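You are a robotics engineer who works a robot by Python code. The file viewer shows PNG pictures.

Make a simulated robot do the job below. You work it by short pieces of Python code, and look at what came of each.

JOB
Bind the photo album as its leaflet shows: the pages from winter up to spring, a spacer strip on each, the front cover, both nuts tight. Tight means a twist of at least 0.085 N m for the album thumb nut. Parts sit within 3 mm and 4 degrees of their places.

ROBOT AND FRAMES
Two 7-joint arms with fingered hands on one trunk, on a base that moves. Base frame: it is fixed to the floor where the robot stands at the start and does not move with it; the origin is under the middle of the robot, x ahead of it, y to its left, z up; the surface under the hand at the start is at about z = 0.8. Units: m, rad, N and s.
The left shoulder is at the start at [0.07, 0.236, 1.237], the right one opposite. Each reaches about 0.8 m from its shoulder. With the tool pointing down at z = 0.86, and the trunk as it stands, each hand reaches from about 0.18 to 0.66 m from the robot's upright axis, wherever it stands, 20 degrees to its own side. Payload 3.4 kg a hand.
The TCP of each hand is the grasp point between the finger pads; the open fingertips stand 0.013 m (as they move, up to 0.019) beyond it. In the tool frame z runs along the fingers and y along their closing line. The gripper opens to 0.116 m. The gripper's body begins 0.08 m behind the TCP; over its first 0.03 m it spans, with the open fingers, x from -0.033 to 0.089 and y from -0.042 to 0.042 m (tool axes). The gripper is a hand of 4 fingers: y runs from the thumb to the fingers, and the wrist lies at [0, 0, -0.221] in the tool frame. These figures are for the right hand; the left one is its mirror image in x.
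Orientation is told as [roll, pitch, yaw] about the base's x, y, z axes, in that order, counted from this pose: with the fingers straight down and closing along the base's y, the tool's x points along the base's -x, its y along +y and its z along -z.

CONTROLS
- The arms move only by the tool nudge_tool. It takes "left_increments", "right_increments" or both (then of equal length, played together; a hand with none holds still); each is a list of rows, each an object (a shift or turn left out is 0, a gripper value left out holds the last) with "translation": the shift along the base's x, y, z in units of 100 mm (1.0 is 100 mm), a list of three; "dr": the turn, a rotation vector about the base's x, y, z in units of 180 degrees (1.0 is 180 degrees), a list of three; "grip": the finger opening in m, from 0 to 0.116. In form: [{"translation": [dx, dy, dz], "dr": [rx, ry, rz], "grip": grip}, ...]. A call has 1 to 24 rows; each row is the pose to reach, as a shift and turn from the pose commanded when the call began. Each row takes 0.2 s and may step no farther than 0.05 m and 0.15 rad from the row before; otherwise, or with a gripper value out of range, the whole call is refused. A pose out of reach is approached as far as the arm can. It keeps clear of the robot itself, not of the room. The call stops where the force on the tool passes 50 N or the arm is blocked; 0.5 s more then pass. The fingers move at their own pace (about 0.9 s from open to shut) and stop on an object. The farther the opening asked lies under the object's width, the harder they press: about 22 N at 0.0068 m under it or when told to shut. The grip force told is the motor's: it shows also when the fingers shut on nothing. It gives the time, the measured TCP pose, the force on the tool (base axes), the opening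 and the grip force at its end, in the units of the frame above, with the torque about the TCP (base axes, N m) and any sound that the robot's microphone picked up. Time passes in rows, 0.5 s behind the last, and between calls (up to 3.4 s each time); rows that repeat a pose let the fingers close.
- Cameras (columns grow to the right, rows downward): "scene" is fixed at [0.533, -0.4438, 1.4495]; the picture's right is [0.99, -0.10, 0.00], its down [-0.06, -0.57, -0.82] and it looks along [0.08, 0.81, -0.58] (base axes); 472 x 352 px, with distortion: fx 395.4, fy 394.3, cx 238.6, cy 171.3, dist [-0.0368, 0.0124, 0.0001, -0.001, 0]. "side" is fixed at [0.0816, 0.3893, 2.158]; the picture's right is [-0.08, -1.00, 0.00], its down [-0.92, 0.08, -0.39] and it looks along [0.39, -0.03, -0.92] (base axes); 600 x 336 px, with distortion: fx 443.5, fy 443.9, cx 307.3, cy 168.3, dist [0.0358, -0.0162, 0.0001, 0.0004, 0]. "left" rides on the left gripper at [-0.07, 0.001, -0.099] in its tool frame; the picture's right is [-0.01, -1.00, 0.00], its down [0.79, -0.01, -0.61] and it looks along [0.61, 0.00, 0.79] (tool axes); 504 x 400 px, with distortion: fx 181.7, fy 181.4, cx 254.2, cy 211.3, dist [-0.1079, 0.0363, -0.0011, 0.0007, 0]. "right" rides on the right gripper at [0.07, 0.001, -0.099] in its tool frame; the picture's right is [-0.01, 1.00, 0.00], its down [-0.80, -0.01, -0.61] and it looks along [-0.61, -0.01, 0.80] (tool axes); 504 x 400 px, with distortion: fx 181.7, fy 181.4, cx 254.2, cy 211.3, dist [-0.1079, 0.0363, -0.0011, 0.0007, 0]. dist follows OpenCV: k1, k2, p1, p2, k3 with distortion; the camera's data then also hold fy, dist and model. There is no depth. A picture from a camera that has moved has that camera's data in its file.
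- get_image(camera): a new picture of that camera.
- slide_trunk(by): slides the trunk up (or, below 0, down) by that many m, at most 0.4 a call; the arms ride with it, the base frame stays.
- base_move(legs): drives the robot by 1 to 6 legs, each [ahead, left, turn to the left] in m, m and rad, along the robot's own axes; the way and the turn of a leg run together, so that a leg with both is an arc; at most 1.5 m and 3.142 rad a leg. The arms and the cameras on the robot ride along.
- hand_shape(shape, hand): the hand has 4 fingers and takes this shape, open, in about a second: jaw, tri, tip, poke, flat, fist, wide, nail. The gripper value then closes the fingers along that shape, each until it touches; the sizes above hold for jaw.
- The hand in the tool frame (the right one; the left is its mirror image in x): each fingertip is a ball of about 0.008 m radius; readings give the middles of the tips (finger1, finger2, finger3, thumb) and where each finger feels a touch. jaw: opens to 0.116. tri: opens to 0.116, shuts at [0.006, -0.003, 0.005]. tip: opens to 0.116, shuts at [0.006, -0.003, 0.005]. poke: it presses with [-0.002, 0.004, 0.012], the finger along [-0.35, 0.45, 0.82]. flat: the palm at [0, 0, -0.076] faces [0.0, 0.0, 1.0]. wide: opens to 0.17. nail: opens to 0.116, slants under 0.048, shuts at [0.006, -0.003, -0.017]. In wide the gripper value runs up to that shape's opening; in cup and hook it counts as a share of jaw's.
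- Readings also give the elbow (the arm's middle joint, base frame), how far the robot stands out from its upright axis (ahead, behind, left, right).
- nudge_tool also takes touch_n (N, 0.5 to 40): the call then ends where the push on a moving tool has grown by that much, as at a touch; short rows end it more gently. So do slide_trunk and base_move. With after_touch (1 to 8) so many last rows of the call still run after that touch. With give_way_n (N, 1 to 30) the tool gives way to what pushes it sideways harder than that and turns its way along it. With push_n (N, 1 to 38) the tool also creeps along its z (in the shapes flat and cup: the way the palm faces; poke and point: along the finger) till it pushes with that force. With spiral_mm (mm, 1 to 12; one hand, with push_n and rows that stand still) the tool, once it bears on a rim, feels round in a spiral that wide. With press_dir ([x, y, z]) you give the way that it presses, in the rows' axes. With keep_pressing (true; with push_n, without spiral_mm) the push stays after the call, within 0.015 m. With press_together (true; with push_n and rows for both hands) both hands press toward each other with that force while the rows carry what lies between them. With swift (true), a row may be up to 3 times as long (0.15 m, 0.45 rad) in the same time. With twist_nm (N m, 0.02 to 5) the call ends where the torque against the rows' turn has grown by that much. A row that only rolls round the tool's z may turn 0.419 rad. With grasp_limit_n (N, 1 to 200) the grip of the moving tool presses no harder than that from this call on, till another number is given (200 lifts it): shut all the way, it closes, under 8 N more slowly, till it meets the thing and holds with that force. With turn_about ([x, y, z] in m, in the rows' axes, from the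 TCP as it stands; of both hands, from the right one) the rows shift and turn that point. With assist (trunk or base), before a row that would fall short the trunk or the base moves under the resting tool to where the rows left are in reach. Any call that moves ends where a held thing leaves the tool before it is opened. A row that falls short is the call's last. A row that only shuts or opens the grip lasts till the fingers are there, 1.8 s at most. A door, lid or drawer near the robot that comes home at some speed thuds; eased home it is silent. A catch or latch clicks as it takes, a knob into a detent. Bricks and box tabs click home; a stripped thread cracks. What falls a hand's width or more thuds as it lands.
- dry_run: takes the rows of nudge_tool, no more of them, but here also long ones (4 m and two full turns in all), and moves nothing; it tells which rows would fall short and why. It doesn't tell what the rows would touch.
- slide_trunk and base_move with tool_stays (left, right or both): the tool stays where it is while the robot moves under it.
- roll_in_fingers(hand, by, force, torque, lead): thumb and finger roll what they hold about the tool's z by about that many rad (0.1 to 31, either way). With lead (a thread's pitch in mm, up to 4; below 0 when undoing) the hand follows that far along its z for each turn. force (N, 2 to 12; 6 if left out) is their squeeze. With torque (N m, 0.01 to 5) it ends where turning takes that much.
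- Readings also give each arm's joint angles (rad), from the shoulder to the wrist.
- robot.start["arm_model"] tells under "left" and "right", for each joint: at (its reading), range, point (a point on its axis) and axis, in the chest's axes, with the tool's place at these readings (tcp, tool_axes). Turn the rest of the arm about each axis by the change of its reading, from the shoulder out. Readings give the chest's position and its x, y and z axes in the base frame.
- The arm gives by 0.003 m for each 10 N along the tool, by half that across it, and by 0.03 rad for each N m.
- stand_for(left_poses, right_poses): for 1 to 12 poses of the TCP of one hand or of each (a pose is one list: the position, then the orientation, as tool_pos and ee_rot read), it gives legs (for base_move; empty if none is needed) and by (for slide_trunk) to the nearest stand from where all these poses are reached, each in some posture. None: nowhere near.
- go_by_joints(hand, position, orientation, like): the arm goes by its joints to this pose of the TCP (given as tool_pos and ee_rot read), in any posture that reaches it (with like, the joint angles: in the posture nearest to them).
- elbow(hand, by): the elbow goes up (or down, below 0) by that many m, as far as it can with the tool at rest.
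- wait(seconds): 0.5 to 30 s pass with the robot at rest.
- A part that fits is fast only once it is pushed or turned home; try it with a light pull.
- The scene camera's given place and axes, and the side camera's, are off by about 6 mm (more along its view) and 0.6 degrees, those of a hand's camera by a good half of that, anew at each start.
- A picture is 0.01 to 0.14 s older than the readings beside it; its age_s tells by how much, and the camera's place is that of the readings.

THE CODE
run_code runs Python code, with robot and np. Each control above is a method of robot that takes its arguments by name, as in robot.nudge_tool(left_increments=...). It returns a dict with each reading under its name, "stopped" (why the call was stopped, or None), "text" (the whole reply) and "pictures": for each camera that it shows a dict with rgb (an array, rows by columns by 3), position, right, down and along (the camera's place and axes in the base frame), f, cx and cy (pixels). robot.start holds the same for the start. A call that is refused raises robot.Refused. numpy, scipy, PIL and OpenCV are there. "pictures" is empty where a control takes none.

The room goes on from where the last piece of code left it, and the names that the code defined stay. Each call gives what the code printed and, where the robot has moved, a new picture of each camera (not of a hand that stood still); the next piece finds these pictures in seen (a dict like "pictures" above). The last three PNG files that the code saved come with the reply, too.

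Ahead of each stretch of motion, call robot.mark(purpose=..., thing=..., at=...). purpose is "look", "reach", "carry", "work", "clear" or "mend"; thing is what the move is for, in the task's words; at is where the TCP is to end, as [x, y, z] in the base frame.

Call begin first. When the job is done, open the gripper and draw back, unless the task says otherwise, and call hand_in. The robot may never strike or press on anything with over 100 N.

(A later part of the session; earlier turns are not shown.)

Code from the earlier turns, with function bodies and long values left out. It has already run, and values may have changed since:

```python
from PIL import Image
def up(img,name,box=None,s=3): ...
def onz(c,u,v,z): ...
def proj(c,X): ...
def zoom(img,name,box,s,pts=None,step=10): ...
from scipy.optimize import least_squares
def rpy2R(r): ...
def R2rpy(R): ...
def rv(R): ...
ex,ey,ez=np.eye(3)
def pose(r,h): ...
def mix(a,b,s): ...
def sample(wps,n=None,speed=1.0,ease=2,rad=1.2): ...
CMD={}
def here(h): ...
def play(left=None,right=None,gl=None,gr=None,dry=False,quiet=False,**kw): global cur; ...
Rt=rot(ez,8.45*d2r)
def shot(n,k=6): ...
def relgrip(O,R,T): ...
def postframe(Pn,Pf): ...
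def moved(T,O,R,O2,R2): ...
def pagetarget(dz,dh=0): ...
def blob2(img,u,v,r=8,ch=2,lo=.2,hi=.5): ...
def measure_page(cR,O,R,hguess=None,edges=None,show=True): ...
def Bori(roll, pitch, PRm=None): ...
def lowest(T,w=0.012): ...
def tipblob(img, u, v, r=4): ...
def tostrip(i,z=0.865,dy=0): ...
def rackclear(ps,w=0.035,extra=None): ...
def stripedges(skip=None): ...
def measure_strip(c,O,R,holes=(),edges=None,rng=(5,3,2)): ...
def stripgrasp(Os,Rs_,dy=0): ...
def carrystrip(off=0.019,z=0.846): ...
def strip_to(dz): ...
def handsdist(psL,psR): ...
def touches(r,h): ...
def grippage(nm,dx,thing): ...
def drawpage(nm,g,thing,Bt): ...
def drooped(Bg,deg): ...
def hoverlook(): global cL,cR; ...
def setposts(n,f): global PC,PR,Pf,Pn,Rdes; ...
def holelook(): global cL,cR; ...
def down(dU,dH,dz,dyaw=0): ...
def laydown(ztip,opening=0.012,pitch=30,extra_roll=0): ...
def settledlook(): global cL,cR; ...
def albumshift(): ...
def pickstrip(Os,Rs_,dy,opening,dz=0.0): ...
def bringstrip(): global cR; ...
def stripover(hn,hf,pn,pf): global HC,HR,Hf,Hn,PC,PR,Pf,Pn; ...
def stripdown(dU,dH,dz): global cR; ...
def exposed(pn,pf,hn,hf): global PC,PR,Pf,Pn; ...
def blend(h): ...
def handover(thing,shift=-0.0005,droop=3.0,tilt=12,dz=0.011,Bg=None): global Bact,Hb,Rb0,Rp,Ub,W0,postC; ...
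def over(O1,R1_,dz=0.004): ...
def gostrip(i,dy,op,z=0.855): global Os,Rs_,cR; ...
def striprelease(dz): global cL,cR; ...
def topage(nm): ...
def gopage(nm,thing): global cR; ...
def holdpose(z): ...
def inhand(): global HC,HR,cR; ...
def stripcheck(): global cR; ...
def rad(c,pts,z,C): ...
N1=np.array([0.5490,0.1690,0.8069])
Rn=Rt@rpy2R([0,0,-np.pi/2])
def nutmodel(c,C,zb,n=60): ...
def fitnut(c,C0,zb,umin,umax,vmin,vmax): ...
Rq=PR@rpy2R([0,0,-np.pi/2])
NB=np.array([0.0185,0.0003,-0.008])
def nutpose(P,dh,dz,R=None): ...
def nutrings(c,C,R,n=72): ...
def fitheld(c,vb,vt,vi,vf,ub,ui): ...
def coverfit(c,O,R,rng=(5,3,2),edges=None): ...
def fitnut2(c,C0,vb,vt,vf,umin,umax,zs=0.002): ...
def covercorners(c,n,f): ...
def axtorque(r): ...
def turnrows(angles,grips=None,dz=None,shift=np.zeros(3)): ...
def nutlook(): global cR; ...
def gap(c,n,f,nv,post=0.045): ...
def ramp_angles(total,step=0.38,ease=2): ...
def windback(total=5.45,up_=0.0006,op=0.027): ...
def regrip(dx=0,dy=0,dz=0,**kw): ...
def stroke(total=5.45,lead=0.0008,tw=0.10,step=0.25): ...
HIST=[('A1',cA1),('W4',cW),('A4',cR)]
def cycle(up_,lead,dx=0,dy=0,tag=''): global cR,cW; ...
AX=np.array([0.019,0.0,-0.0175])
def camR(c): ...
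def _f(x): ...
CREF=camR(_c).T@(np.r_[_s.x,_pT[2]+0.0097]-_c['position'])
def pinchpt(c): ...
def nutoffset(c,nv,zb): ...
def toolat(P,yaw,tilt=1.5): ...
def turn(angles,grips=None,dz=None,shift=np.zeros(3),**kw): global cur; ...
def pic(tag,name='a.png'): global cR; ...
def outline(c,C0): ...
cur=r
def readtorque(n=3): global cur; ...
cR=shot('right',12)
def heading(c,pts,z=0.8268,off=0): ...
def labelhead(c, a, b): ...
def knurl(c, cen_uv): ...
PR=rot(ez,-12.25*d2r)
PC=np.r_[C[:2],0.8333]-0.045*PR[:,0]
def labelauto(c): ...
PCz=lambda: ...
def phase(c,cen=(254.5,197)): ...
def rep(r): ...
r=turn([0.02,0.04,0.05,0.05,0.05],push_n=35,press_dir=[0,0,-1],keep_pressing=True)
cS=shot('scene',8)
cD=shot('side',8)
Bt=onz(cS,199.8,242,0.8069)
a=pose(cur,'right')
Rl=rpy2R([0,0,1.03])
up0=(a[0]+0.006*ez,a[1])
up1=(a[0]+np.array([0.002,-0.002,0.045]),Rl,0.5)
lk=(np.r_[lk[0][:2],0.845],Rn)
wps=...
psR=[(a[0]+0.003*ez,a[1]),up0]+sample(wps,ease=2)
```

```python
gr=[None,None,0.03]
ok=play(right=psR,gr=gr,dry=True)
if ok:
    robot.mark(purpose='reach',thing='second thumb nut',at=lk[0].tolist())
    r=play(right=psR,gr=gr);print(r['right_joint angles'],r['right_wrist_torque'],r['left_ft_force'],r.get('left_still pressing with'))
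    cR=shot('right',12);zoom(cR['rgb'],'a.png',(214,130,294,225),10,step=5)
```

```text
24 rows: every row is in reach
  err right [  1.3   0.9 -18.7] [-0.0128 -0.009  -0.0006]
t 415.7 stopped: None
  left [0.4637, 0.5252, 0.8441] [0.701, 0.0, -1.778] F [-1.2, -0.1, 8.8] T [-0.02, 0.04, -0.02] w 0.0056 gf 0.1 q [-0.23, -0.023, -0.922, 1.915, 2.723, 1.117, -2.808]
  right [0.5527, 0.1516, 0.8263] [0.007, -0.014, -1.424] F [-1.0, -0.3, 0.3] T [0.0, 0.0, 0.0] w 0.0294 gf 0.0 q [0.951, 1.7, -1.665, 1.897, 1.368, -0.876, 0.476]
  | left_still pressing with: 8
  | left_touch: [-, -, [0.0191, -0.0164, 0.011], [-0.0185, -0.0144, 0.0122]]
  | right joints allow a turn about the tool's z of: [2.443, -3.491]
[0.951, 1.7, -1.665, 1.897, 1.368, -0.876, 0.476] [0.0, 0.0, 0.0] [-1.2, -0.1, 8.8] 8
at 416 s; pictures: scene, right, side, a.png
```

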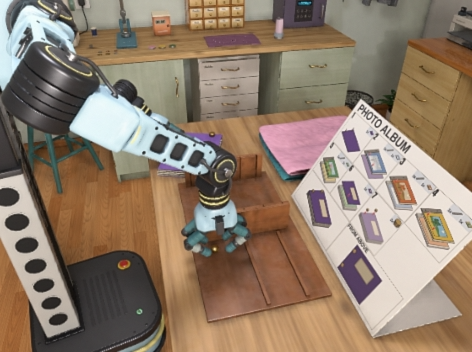

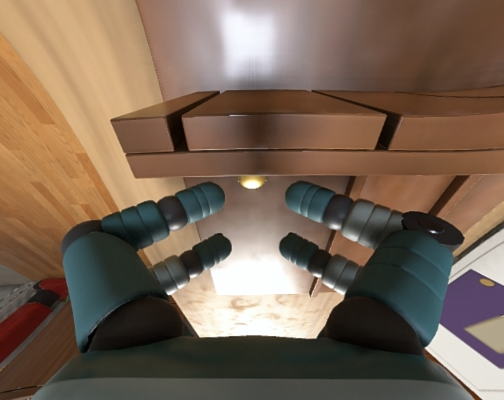

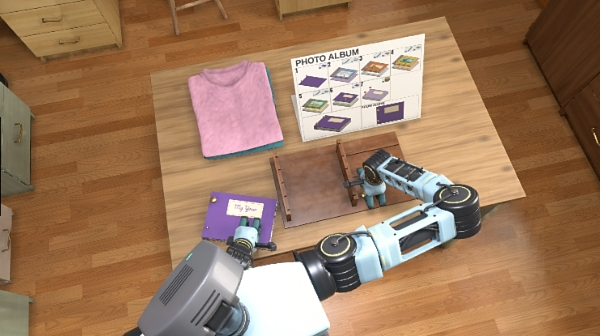

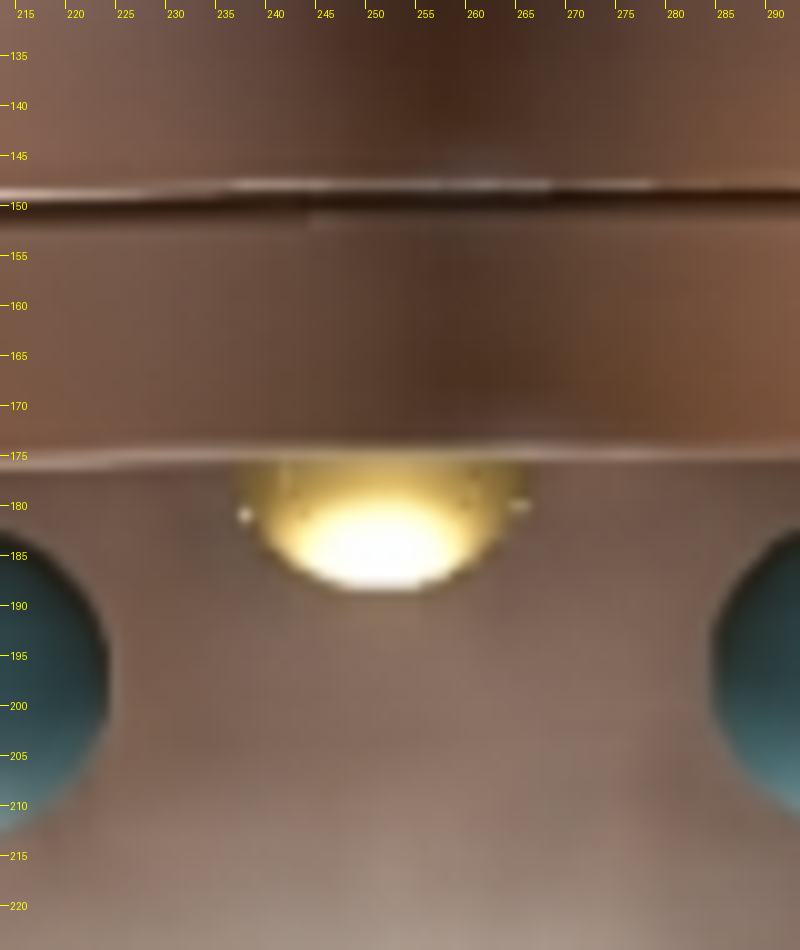

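```python
CMD.pop('right',None)
print(CREF)
def f(x):
    b,t,i=nutrings(cR,np.r_[x,0.8069],np.eye(3),72)
    return np.r_[max(t[:,1].max(),i[:,1].max())-188.7,(t[:,0].min()+t[:,0].max())/2-251.6]
s=least_squares(f,N1[:2],x_scale=.001);C=np.r_[s.x,0.8069];b,t,i=nutrings(cR,C,np.eye(3),72)
print(C.round(4),s.fun,t[:,0].min(),t[:,0].max(),(C@Rt).round(4))
Pp=pinchpt(cR);print('pinch',Pp.round(4),'diff mm',((C-Pp)*1000).round(1),((C-Pp)@pose(cur,'right')[1]*1000).round(1))
print('cam',(cR['position']@Rt).round(4))
for uv in ((254,175),(254,150),(254,114.5),(127,154),(133,177),(112,120)):
    print(uv,(onz(cR,*uv,0.88)@Rt).round(4))
zoom(cR['rgb'],'a.png',(90,70,420,260),3,step=20)
cD=shot('side',8);zoom(cD['rgb'],'b.png',(325,150,405,220),12,step=5)
cS=shot('scene',8);zoom(cS['rgb'],'c.png',(170,190,270,270),10,step=5)
```

```text
[ 5.45612221e-05 -7.06019023e-03  8.98215264e-02]
[0.5476 0.1679 0.8069] [ 0.00000000e+00 -2.84217094e-14] 236.23005004704643 266.96994995295347 [0.5663 0.0857 0.8069]
pinch [0.5488 0.1705 0.8432] diff mm [ -1.2  -2.6 -36.3] [-1.9 -1.8 36.3]
cam [0.5679 0.1381 0.9181]
(254, 175) [0.5679 0.1188 0.88  ]
(254, 150) [0.5679 0.1247 0.88  ]
(254, 114.5) [0.568  0.1317 0.88  ]
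(127, 154) [0.5396 0.1247 0.88  ]
(133, 177) [0.5386 0.119  0.88  ]
(112, 120) [0.5395 0.1318 0.88  ]
at 416 s; pictures: a.png, b.png, c.png
```

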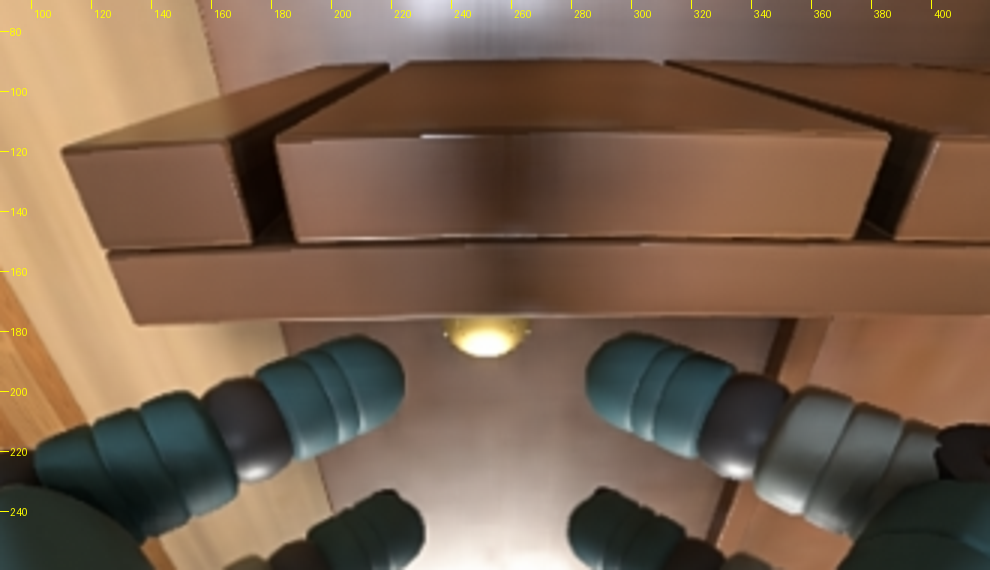

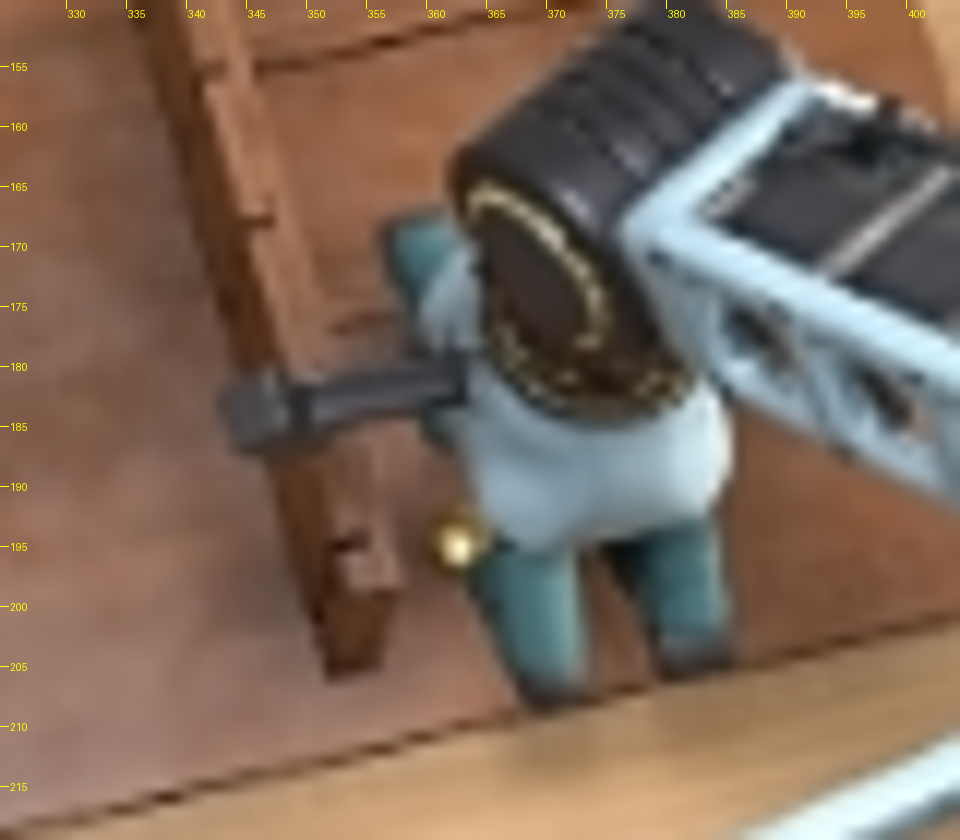

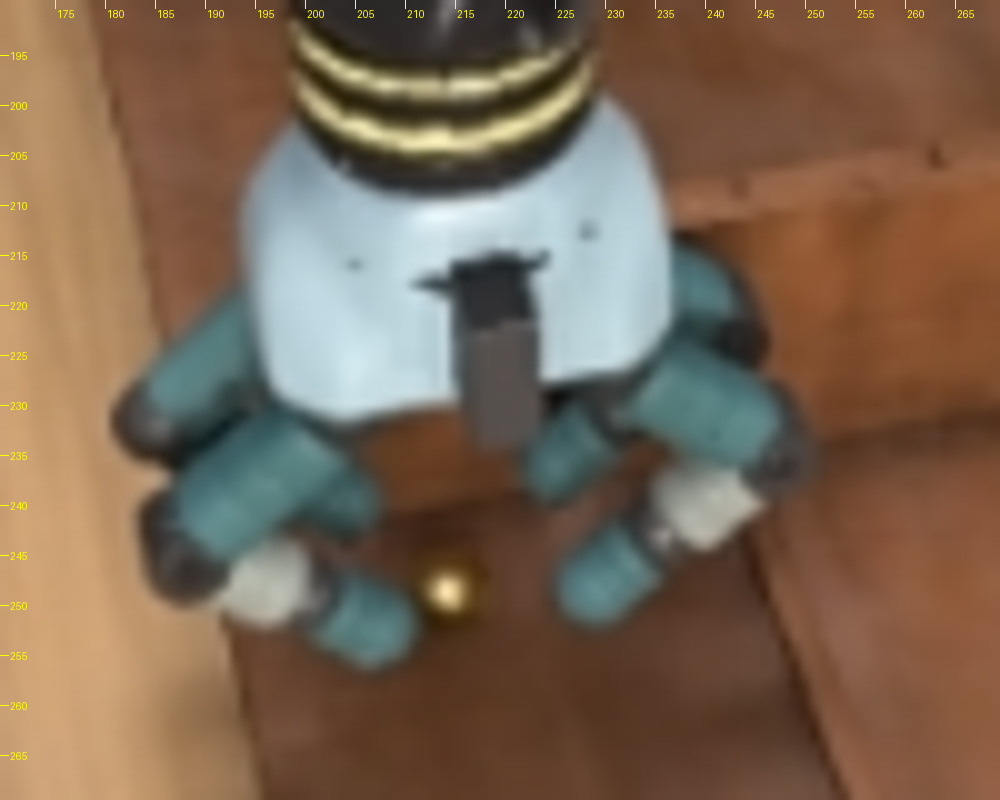

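```python
pT,RT=pose(cur,'right');print(cur['right_fingertips'])
off=pinchpt(cR)-(pT+RT@AX);print(off)
tipz=cur['right_fingertips'][0][2]
Pt=np.r_[C[:2]-off[:2],0]
tg=toolat(Pt,-1.4233,tilt=0);tg=(np.r_[tg[0][:2],0.8069+0.008+tipz+0.004],tg[1]);print(tg[0])
a=here('right');m=(np.r_[tg[0][:2],a[0][2]-0.010],tg[1])
ps=[m,mix(m,tg,0.5),tg,tg]
if play(right=ps,dry=True):
    robot.mark(purpose='reach',thing='second thumb nut',at=tg[0].tolist())
    r=play(right=ps,touch_n=4)
    cS=shot('scene',8);zoom(cS['rgb'],'c.png',(170,200,270,280),10,step=5)
    cD=shot('side',8);zoom(cD['rgb'],'b.png',(325,150,405,220),12,step=5)
```

```text
[[0.019, 0.0226, -0.017], [-0.0187, 0.023, -0.0171], [-0.0189, -0.0224, -0.0172], [0.0195, -0.0226, -0.0171]]
[-0.00099395 -0.00010699 -0.00034563]
[0.55137716 0.14925861 0.8019    ]
4 rows: every row is in reach
  err right [ 1.8 -0.8  2.6] [-0.0014 -0.0043  0.0023]
t 417.4 stopped: None
  left [0.4636, 0.5249, 0.8443] [0.703, 0.0, -1.778] F [0.0, 0.0, 9.0] T [0.05, 0.05, 0.12] w 0.0056 gf 0.0 q [-0.23, -0.024, -0.922, 1.915, 2.721, 1.117, -2.806]
  right [0.5532, 0.1485, 0.8045] [0.004, -0.002, -1.421] F [0.1, -1.0, -0.1] T [0.0, -0.01, -0.01] w 0.0294 gf 0.0 q [0.92, 1.644, -1.693, 1.824, 1.386, -0.813, 0.454]
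  | left_still pressing with: 8
  | left_touch: [-, -, [0.0197, -0.0145, 0.0119], [-0.0194, -0.0151, 0.0115]]
  | right joints allow a turn about the tool's z of: [2.443, -3.316]
at 417 s; pictures: scene, right, side, c.png, b.png
```

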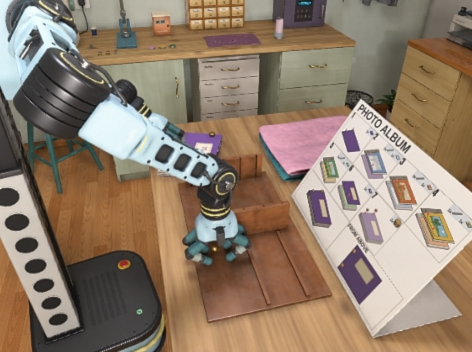

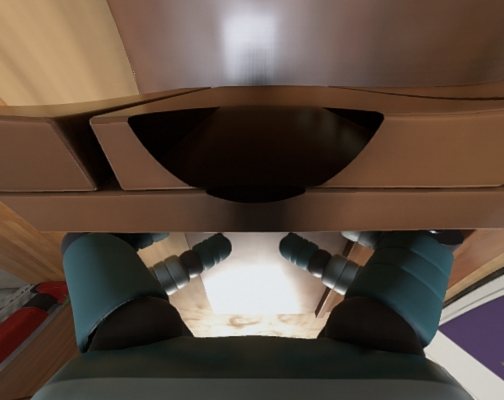

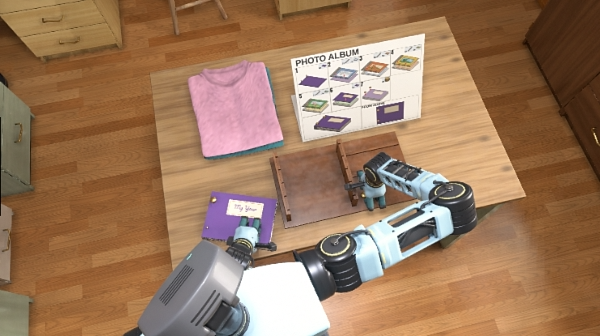

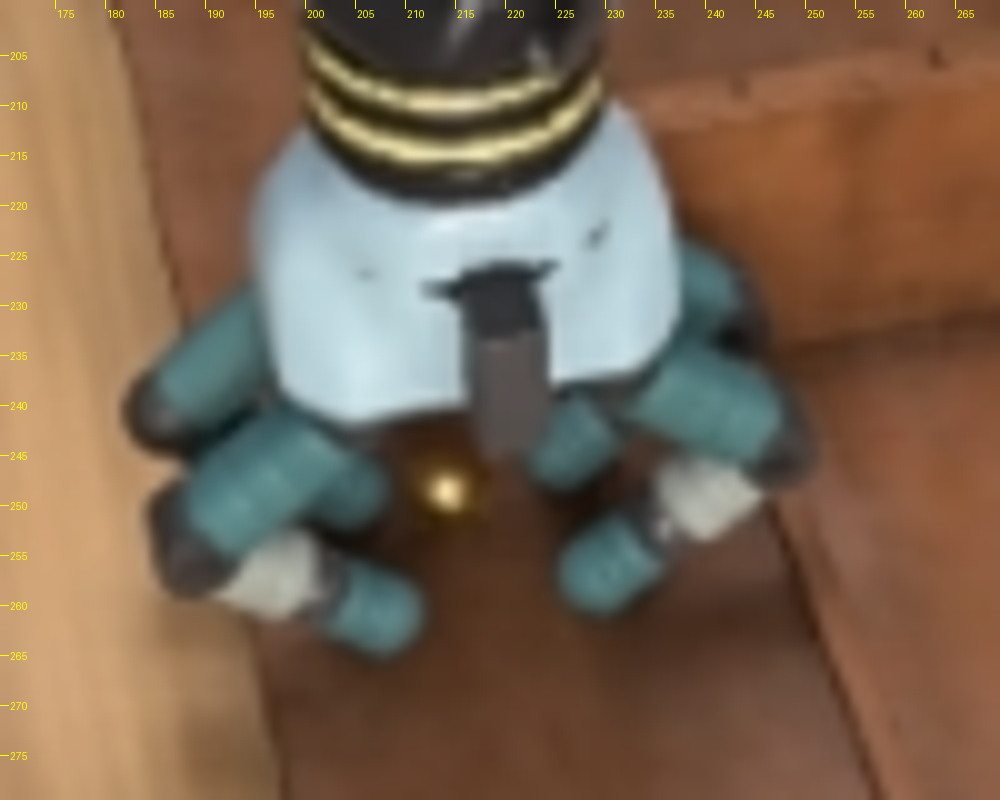

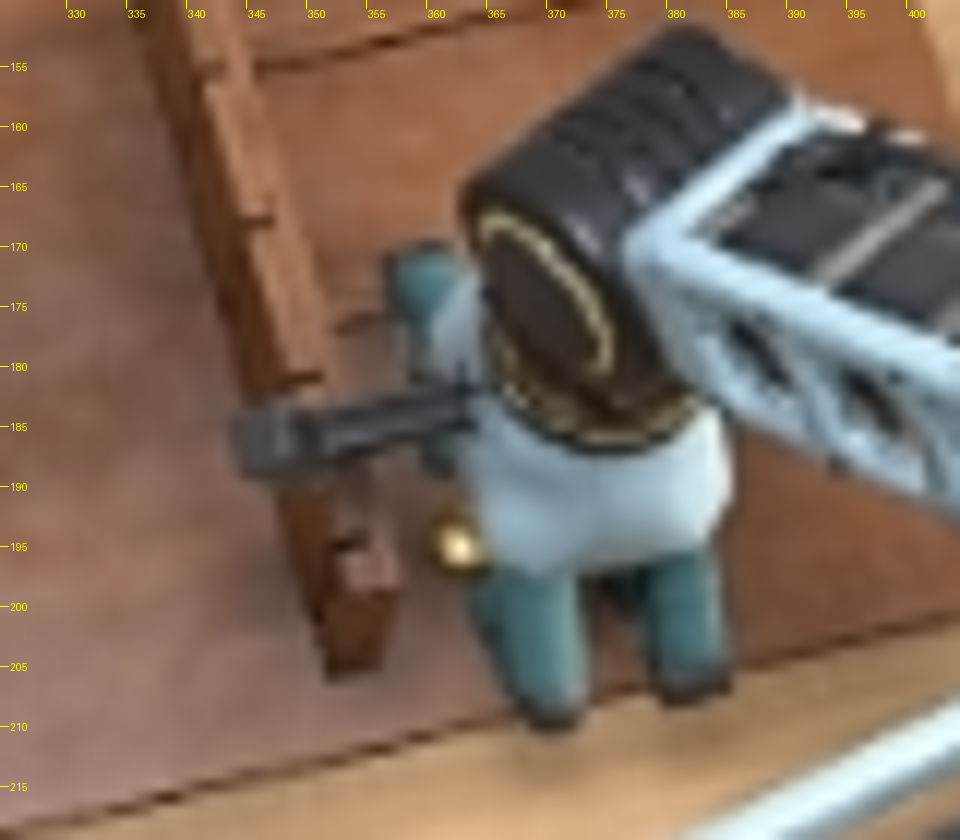

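```python
pT,RT=pose(cur,'right')
tips=np.array([pT+RT@np.array(t) for t in cur['right_fingertips']])
pts=proj(cS,np.r_[tips,[C+0.0085*ez],[C+0.011*ez]]);print(pts.round(1))
g_=np.clip(cS['rgb'].astype(float)**0.7*7.0,0,255).astype(np.uint8)
zoom(g_,'c.png',(190,230,240,272),20,pts=pts,step=5)
print('pinch',(pT+RT@AX+off).round(4),'nut',C.round(4),((C-(pT+RT@AX+off))@RT*1000).round(1))
```

```text
[[225.3 244.8]
 [229.4 257.2]
 [208.3 261.2]
 [204.9 248.3]
 [214.  248.5]
 [213.9 247.7]]
pinch [0.5493 0.1672 0.8216] nut [0.5476 0.1679 0.8069] [ 1.  -1.6 14.7]
at 417 s; pictures: c.png
```

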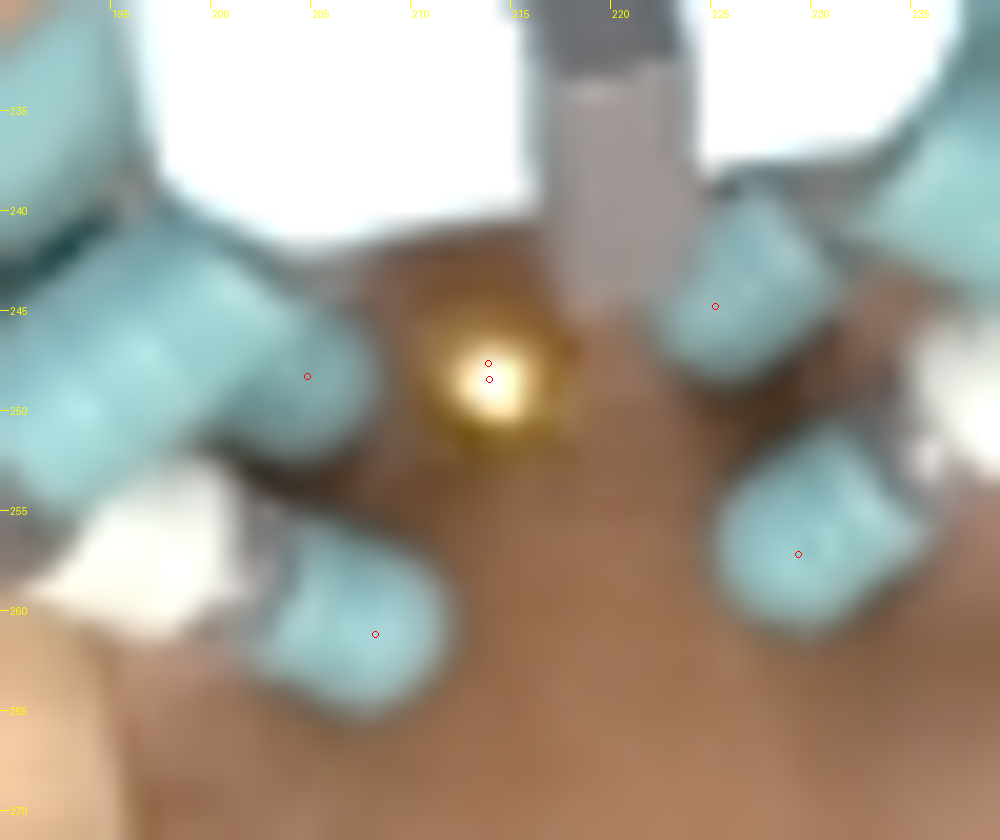

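```python
CMD.pop('right',None);a=here('right')
d=C-(pT+RT@AX+off);b=(a[0]+np.r_[d[:2],-0.002],a[1])
robot.mark(purpose='reach',thing='second thumb nut',at=(b[0]-0.004*ez).tolist())
r=play(right=[b,b,b,b,b],push_n=3,press_dir=[0,0,-1]);rep(r)
pT,RT=pose(cur,'right');print('nut-pinch in tool mm',((C-(pT+RT@AX+off))@RT*1000).round(1))
```

```text
t 419.1 stopped: None
  left [0.4637, 0.5252, 0.8441] [0.703, 0.0, -1.778] F [-0.1, -0.2, 8.4] T [0.07, 0.06, 0.06] w 0.0065 gf 0.1 q [-0.23, -0.024, -0.922, 1.915, 2.721, 1.117, -2.806]
  right [0.5509, 0.1503, 0.8003] [0.005, 0.0, -1.423] F [0.1, -0.9, 3.9] T [0.02, -0.01, -0.02] w 0.0306 gf 0.1 q [0.911, 1.637, -1.698, 1.82, 1.377, -0.801, 0.463]
  | left_mean force: [-0.08, 0.15, 8.19]
  | left_still pressing with: 8
  | left_touch: [-, -, [0.019, -0.014, 0.0112], [-0.0174, -0.0155, 0.011]]
  | right_mean force: [0.34, -0.53, 2.37]
  | right_touch: [[0.019, 0.0216, -0.0072], [-0.0185, 0.0206, -0.008], [-0.0183, -0.0209, -0.008], [0.0163, -0.022, -0.0079]]
  | right joints allow a turn about the tool's z of: [2.443, -3.316]
t 419.1 None pos [0.5509, 0.1503, 0.8003] [0.005, 0.0, -1.423] gf 0.1 0.0306 F [0.1, -0.9, 3.9] [0.34, -0.53, 2.37] T [0.02, -0.01, -0.02] 
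  touch [[0.019, 0.0216, -0.0072], [-0.0185, 0.0206, -0.008], [-0.0183, -0.0209, -0.008], [0.0163, -0.022, -0.0079]] tips [[0.0194, 0.0232, -0.0173], [-0.019, 0.0233, -0.0186], [-0.0191, -0.0231, -0.0178], [0.0188, -0.0223, -0.018]]
nut-pinch in tool mm [-1.1  0.4 10.6]
at 419 s; pictures: scene, right, side
```

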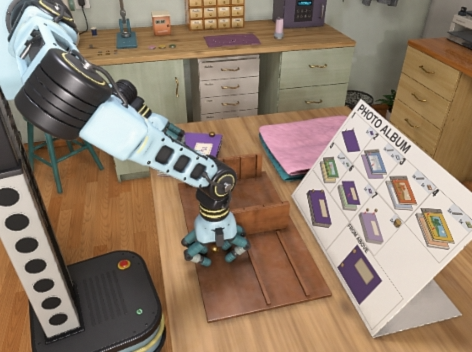

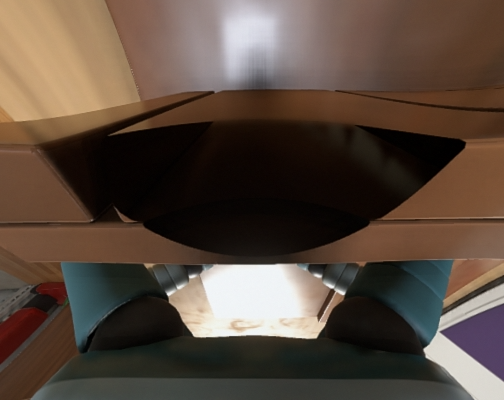

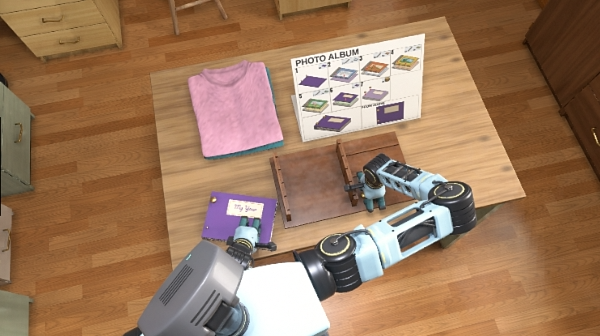

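```python
a=here('right')
robot.mark(purpose='reach',thing='second thumb nut',at=a[0].tolist())
r=play(right=[a,a,a],gr=[0.0,0.0,0.0],push_n=3,press_dir=[0,0,-1],grasp_limit_n=5,quiet=True);rep(r)
cS=shot('scene',8);g_=np.clip(cS['rgb'].astype(float)**0.7*7.0,0,255).astype(np.uint8)
zoom(g_,'c.png',(190,230,240,272),20,step=5)
```

```text
t 420.4 None pos [0.5506, 0.1498, 0.8] [0.004, 0.0, -1.421] gf 1.8 0.0109 F [0.6, 0.4, 2.1] [-0.29, -0.07, 3.41] T [0.04, -0.01, -0.01] 
  touch [[0.0184, 0.0124, -0.0111], None, None, [0.0171, -0.0111, -0.0115]] tips [[0.0187, 0.0167, -0.0184], [-0.0191, 0.008, -0.0173], [-0.0194, -0.0086, -0.0181], [0.0192, -0.0154, -0.0176]]
at 420 s; pictures: scene, right, side, c.png
```

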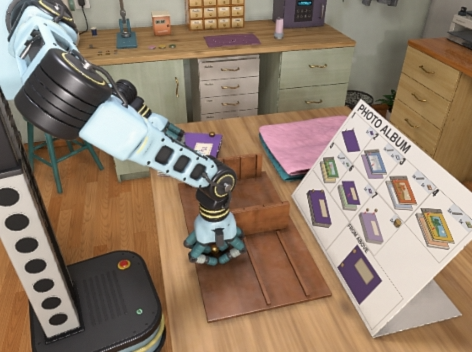

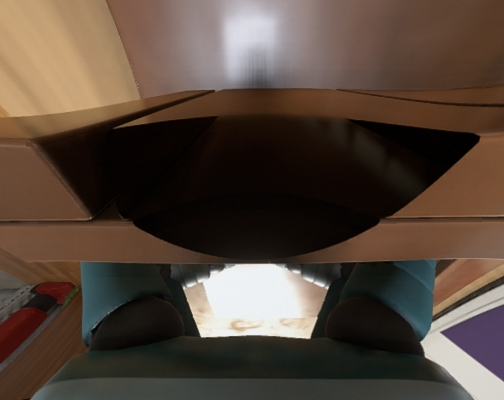

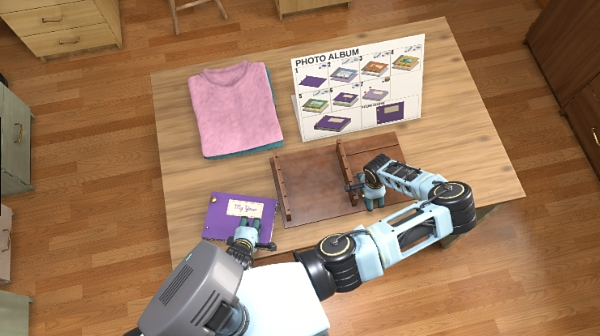

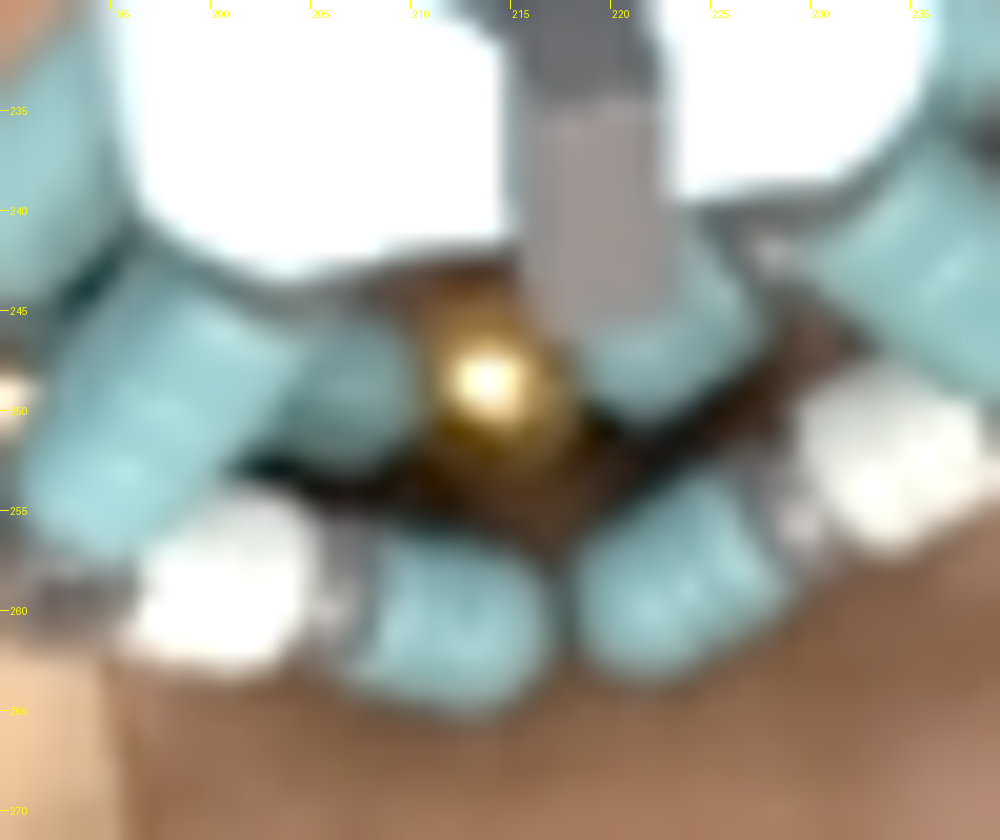

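```python
a=here('right')
ps=[(a[0]+z*ez,a[1]) for z in (0.008,0.016,0.024,0.034,0.046,0.056)]
robot.mark(purpose='carry',thing='second thumb nut',at=ps[-1][0].tolist())
r=play(right=ps,quiet=True);rep(r)
pic('n1held');cL=shot('left',10)
print(PC,PR.round(3),Rq.round(3),R2rpy(Rq))
cD=shot('side',8);zoom(cD['rgb'],'b.png',(195,180,295,255),10,step=5)
up(cL['rgb'],'c.png',2) if False else Image.fromarray(cL['rgb']).resize((1008,800),Image.BICUBIC).save('c.png')
```

```text
t 422.2 None pos [0.5496, 0.1489, 0.8564] [0.004, -0.002, -1.421] gf 5.1 0.0091 F [0.7, 0.5, -0.5] None T [0.0, 0.03, 0.01] 
  touch [[0.0197, 0.0092, -0.0181], None, None, [0.0185, -0.0086, -0.0177]] tips [[0.0193, 0.0146, -0.0179], [-0.0197, 0.006, -0.0182], [-0.0192, -0.0059, -0.0179], [0.0188, -0.0147, -0.0182]]
[0.52241984 0.65458399 0.8333    ] [[ 0.977  0.212  0.   ]
 [-0.212  0.977  0.   ]
 [ 0.     0.     1.   ]] [[ 0.203  0.979  0.   ]
 [ 0.979 -0.203  0.   ]
 [ 0.     0.    -1.   ]] [ 0.          0.         -1.77487412]
at 422 s; pictures: scene, right, side, a.png, b.png, c.png
```

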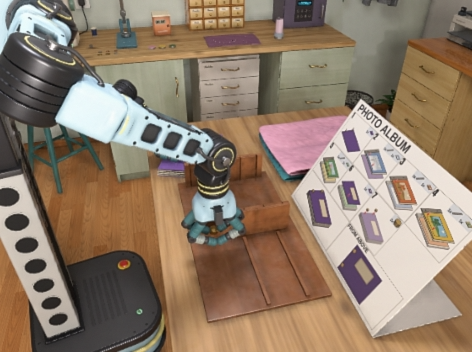

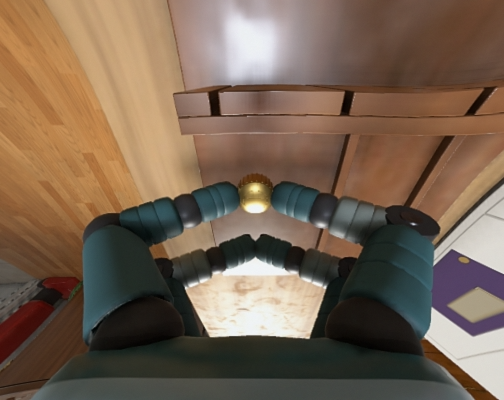

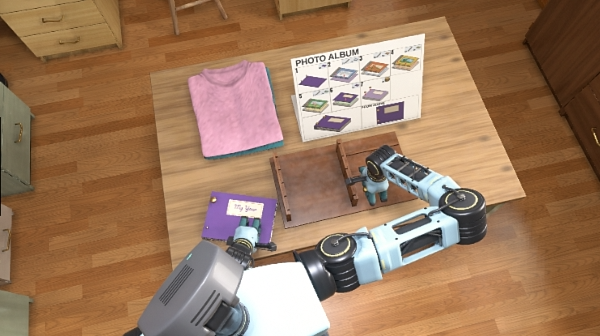

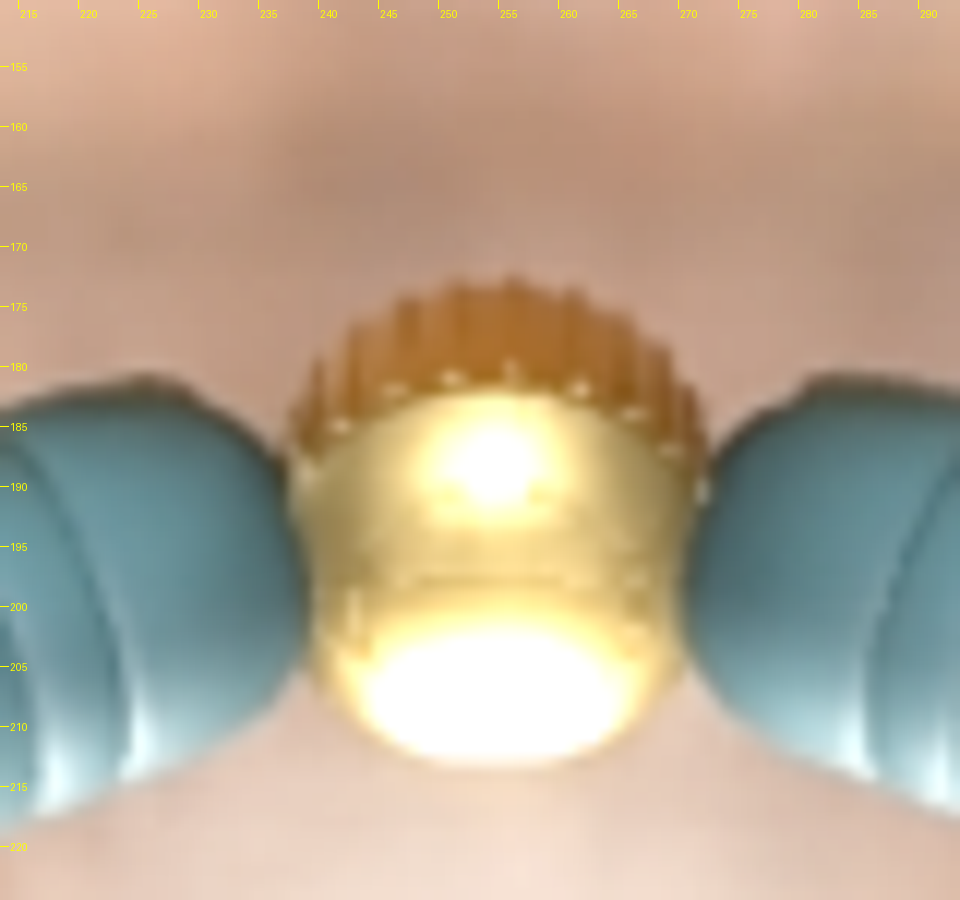

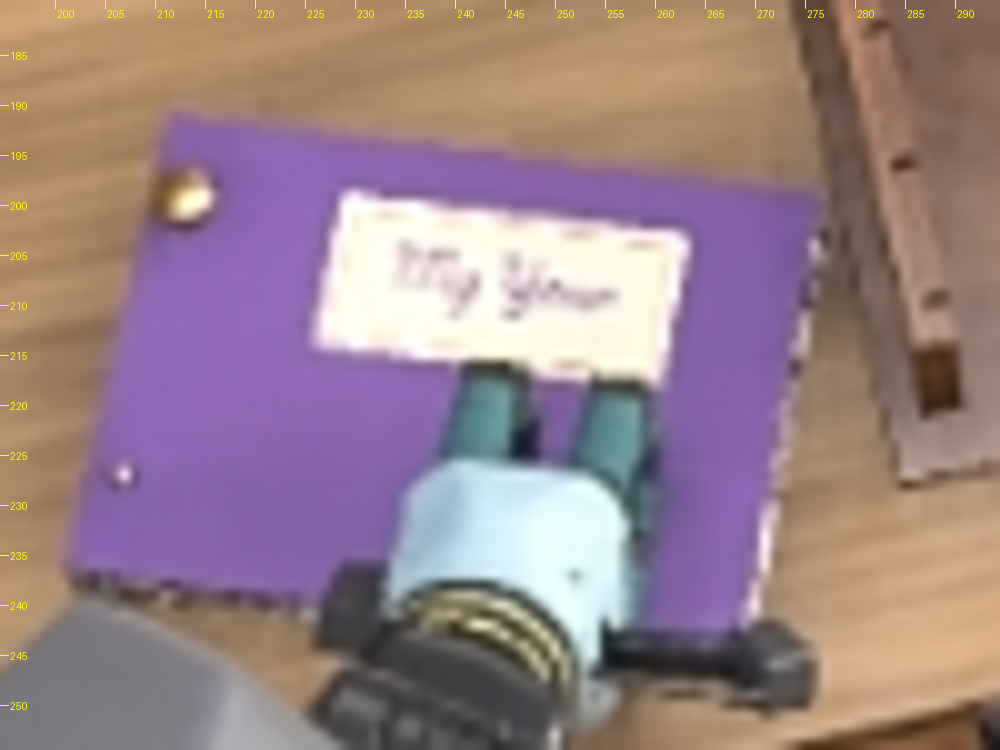

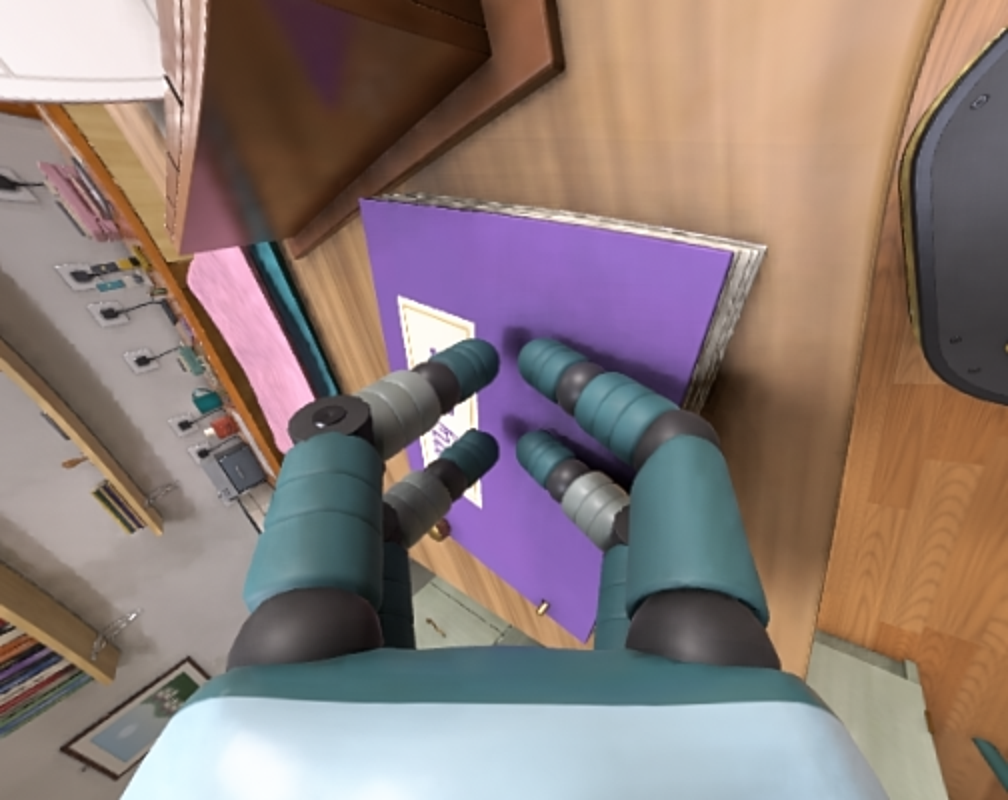

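```python
Cn,tl=fitheld(cR,173,182,189,213.3,254.7,254.6)
print((Cn-pinchpt(cR))@pose(cur,'right')[1])
cw=HIST[-2][1];print(HIST[-2][0]);zoom(cw['rgb'],'a.png',(415,110,475,155),16,step=5)
Pn=PC-0.045*PR[:,0];print('Pn',Pn,proj(cw,np.array([Pn,Pn-0.0065*ez])).round(1),proj(cD,np.array([Pn])).round(1))
def handcloud(T,side,w=0.03,nail=True):
    sx=1 if side=='right' else -1;pts=[];rad=[]
    chain=[(w/2+.008,-0.018,.008),(0.04,-0.03,.0105),(0.063,-0.043,.012),(0.05,-0.065,.012),(0.033,-0.085,.013)] if nail else [(0.011,0.005,.008),(0.025,-0.02,.0105),(0.04,-0.043,.012),(0.036,-0.065,.012),(0.033,-0.085,.013)]
    for x in (-.019,.019):
        for s in (-1,1):
            for y,z,r_ in chain: pts.append([x,s*y,z]);rad.append(r_)
    for x in (-.015,.015):
        for y in (-.025,0,.025):
            for z in (-.095,-.115): pts.append([x,y,z]);rad.append(.02)
    pts+=[[sx*.076,0,-.099],[sx*.05,0,-.115],[-sx*.045,0,-.11],[0,0,-.15],[0,0,-.19],[0,0,-.221]];rad+=[.015,.01,.014,.035,.045,.05]
    return T[0]+np.array(pts)@T[1].T,np.array(rad)
def hdist(psR):
    A_,ra=handcloud(pose(cur,'left'),'left',nail=False);out=[]
    for T in psR:
        B_,rb=handcloud(T,'right');out.append((np.linalg.norm(A_[:,None]-B_[None],axis=2)-ra[:,None]-rb[None]).min())
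    return np.array(out)
print('sweep',hdist([toolat(np.r_[Pn[:2],0.837],y) for y in np.arange(-3,2.6,0.3)]).round(3))
Y0=2.40
def Ry(y): return rpy2R([0,0,y])
hvR=Ry(Y0);hv=(Pn+0.007*ez-0.019*hvR[:,0]-hvR@NB,hvR);print(hv[0])
a=here('right')
wps=[a,(np.array([0.552,0.152,0.925]),Ry(-1.25),0.8),(np.array([0.59,0.36,0.935]),Ry(-0.2)),(np.array([0.60,0.55,0.925]),Ry(0.85)),(np.array([0.545,0.675,0.905]),Ry(1.65)),(np.r_[hv[0][:2],0.885],Ry(Y0-0.05),0.8),hv]
psR=sample(wps,n=24,ease=3)
for p_,d_ in zip(psR,hdist(psR)): print(p_[0].round(3),round(R2rpy(p_[1])[2],2),round(d_,3))
```

```text
nut base in tool [ 0.0179 -0.0011 -0.0075] tilt about U,H deg [-1.1 -0.8] [ 0.17 -1.29  1.19 -0.03 -0.    0.   -0.24]
[-0.00117508  0.00014988  0.00918335]
w4
Pn [0.47844444 0.66413198 0.8333    ] [[448.5 130.4]
 [435.9 127.3]] [[206.6 226.6]]
sweep [0.03  0.028 0.021 0.024 0.033 0.037 0.033 0.03  0.028 0.034 0.038 0.037
 0.026 0.024 0.031 0.035 0.041 0.051 0.044]
[0.45099481 0.68968307 0.8323    ]
[0.551 0.15  0.871] -1.38 0.257
[0.552 0.152 0.902] -1.3 0.261
[0.555 0.17  0.925] -1.16 0.254
[0.562 0.206 0.928] -0.98 0.229
[0.569 0.243 0.929] -0.79 0.208
[0.575 0.28  0.931] -0.6 0.19
[0.582 0.317 0.933] -0.42 0.168
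[0.588 0.354 0.934] -0.23 0.143
[0.591 0.388 0.933] -0.04 0.121
[0.593 0.422 0.932] 0.14 0.104
[0.595 0.456 0.93 ] 0.33 0.092
[0.597 0.49  0.928] 0.52 0.081
[0.598 0.523 0.926] 0.7 0.076
[0.595 0.555 0.924] 0.89 0.074
[0.585 0.585 0.919] 1.08 0.071
[0.572 0.614 0.915] 1.26 0.072
[0.559 0.643 0.91 ] 1.45 0.077
[0.544 0.668 0.905] 1.63 0.076
[0.522 0.679 0.9  ] 1.82 0.062
[0.497 0.683 0.895] 2.01 0.045
[0.472 0.686 0.889] 2.19 0.032
[0.454 0.689 0.878] 2.33 0.026
[0.451 0.69  0.848] 2.39 0.037
[0.451 0.69  0.832] 2.4 0.044
at 422 s; pictures: a.png
```

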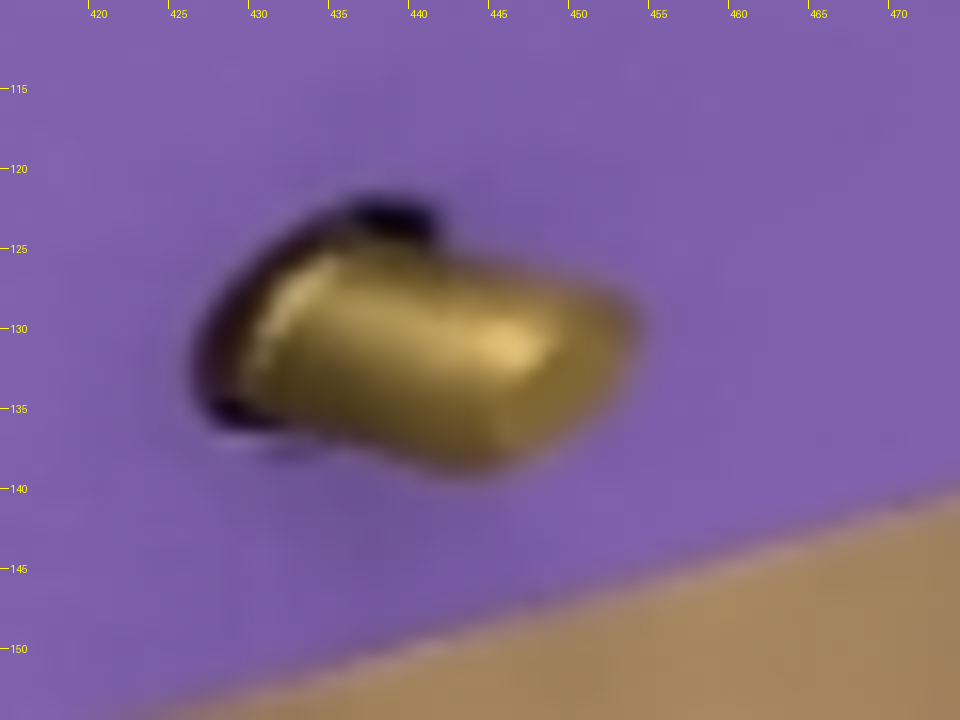

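```python
def rows_un(h,ps):
    p0,R0_=here(h);rows=[];prev=np.zeros(3)
    for T in ps:
        v=rv(T[1]@R0_.T);n=np.linalg.norm(v)
        if n>1e-6:
            alt=v*(1-2*np.pi/n)
            if np.linalg.norm(alt-prev)<np.linalg.norm(v-prev): v=alt
        prev=v;rows.append({'translation':(10*(T[0]-p0)).tolist(),'dr':(v/np.pi).tolist()})
    return rows
rows=rows_un('right',psR)
print(robot.dry_run(right_increments=rows)['text'])
test=psR[1::2]+[toolat(np.r_[Pn[:2],0.837],y) for y in np.linspace(Y0,Y0-5.45,12)]
print(robot.dry_run(right_increments=rows_un('right',test))['text'])
```

```text
every row is in reach
right fingertips at the last pose, as now bent (base frame): [[0.455, 0.665, 0.849], [0.433, 0.698, 0.849], [0.441, 0.706, 0.849], [0.475, 0.687, 0.849]]
every row is in reach
right fingertips at the last pose, as now bent (base frame): [[0.48, 0.649, 0.836], [0.441, 0.654, 0.837], [0.44, 0.666, 0.837], [0.477, 0.678, 0.836]]
at 422 s; pictures: scene, side
```

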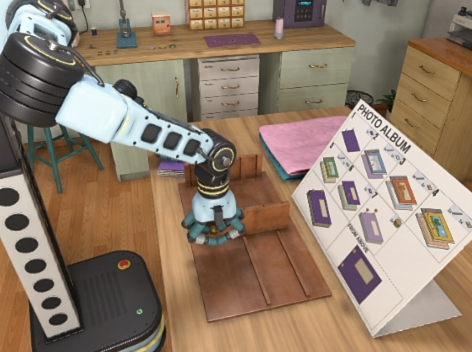

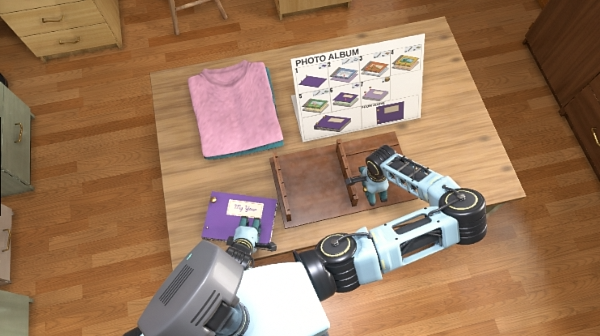

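```python
hv=(hv[0]+0.001*ez,hv[1]);wps[-1]=hv
psR=sample(wps,n=23,ease=3);psR=psR[:-1]+[mix(psR[-2],hv,0.7),hv]
if play(right=psR,dry=True):
    robot.mark(purpose='carry',thing='second thumb nut',at=hv[0].tolist())
    r=play(right=psR,swift=True)
    cR=shot('right',12);g_=np.clip(cR['rgb'].astype(float)**0.7*7.0,0,255).astype(np.uint8);zoom(g_,'a.png',(214,125,294,225),10,step=5)
```

```text
24 rows: every row is in reach
  err right [ 1.  -0.1  0.1] [ 0.0036 -0.002  -0.006 ]
t 428.1 stopped: None
  left [0.4632, 0.5257, 0.8443] [0.703, 0.0, -1.776] F [-0.9, -0.1, 7.8] T [0.02, 0.04, 0.05] w 0.0042 gf 0.0 q [-0.232, -0.026, -0.925, 1.915, 2.716, 1.121, -2.805]
  right [0.452, 0.6896, 0.8334] [-0.004, -0.001, 2.394] F [-1.0, 0.0, -0.4] T [0.0, -0.02, -0.01] w 0.0088 gf 4.6 q [1.175, 0.091, -1.742, 1.47, 1.185, -1.335, -2.157]
  | left_still pressing with: 8
  | left_touch: [-, -, [0.0188, -0.0132, 0.0119], [-0.0187, -0.0148, 0.0124]]
  | right_touch: [[0.0189, 0.0089, -0.0187], -, -, [0.0169, -0.0085, -0.0176]]
  | right joints allow a turn about the tool's z of: [5.411, -0.873]
at 428 s; pictures: scene, right, side, a.png
```

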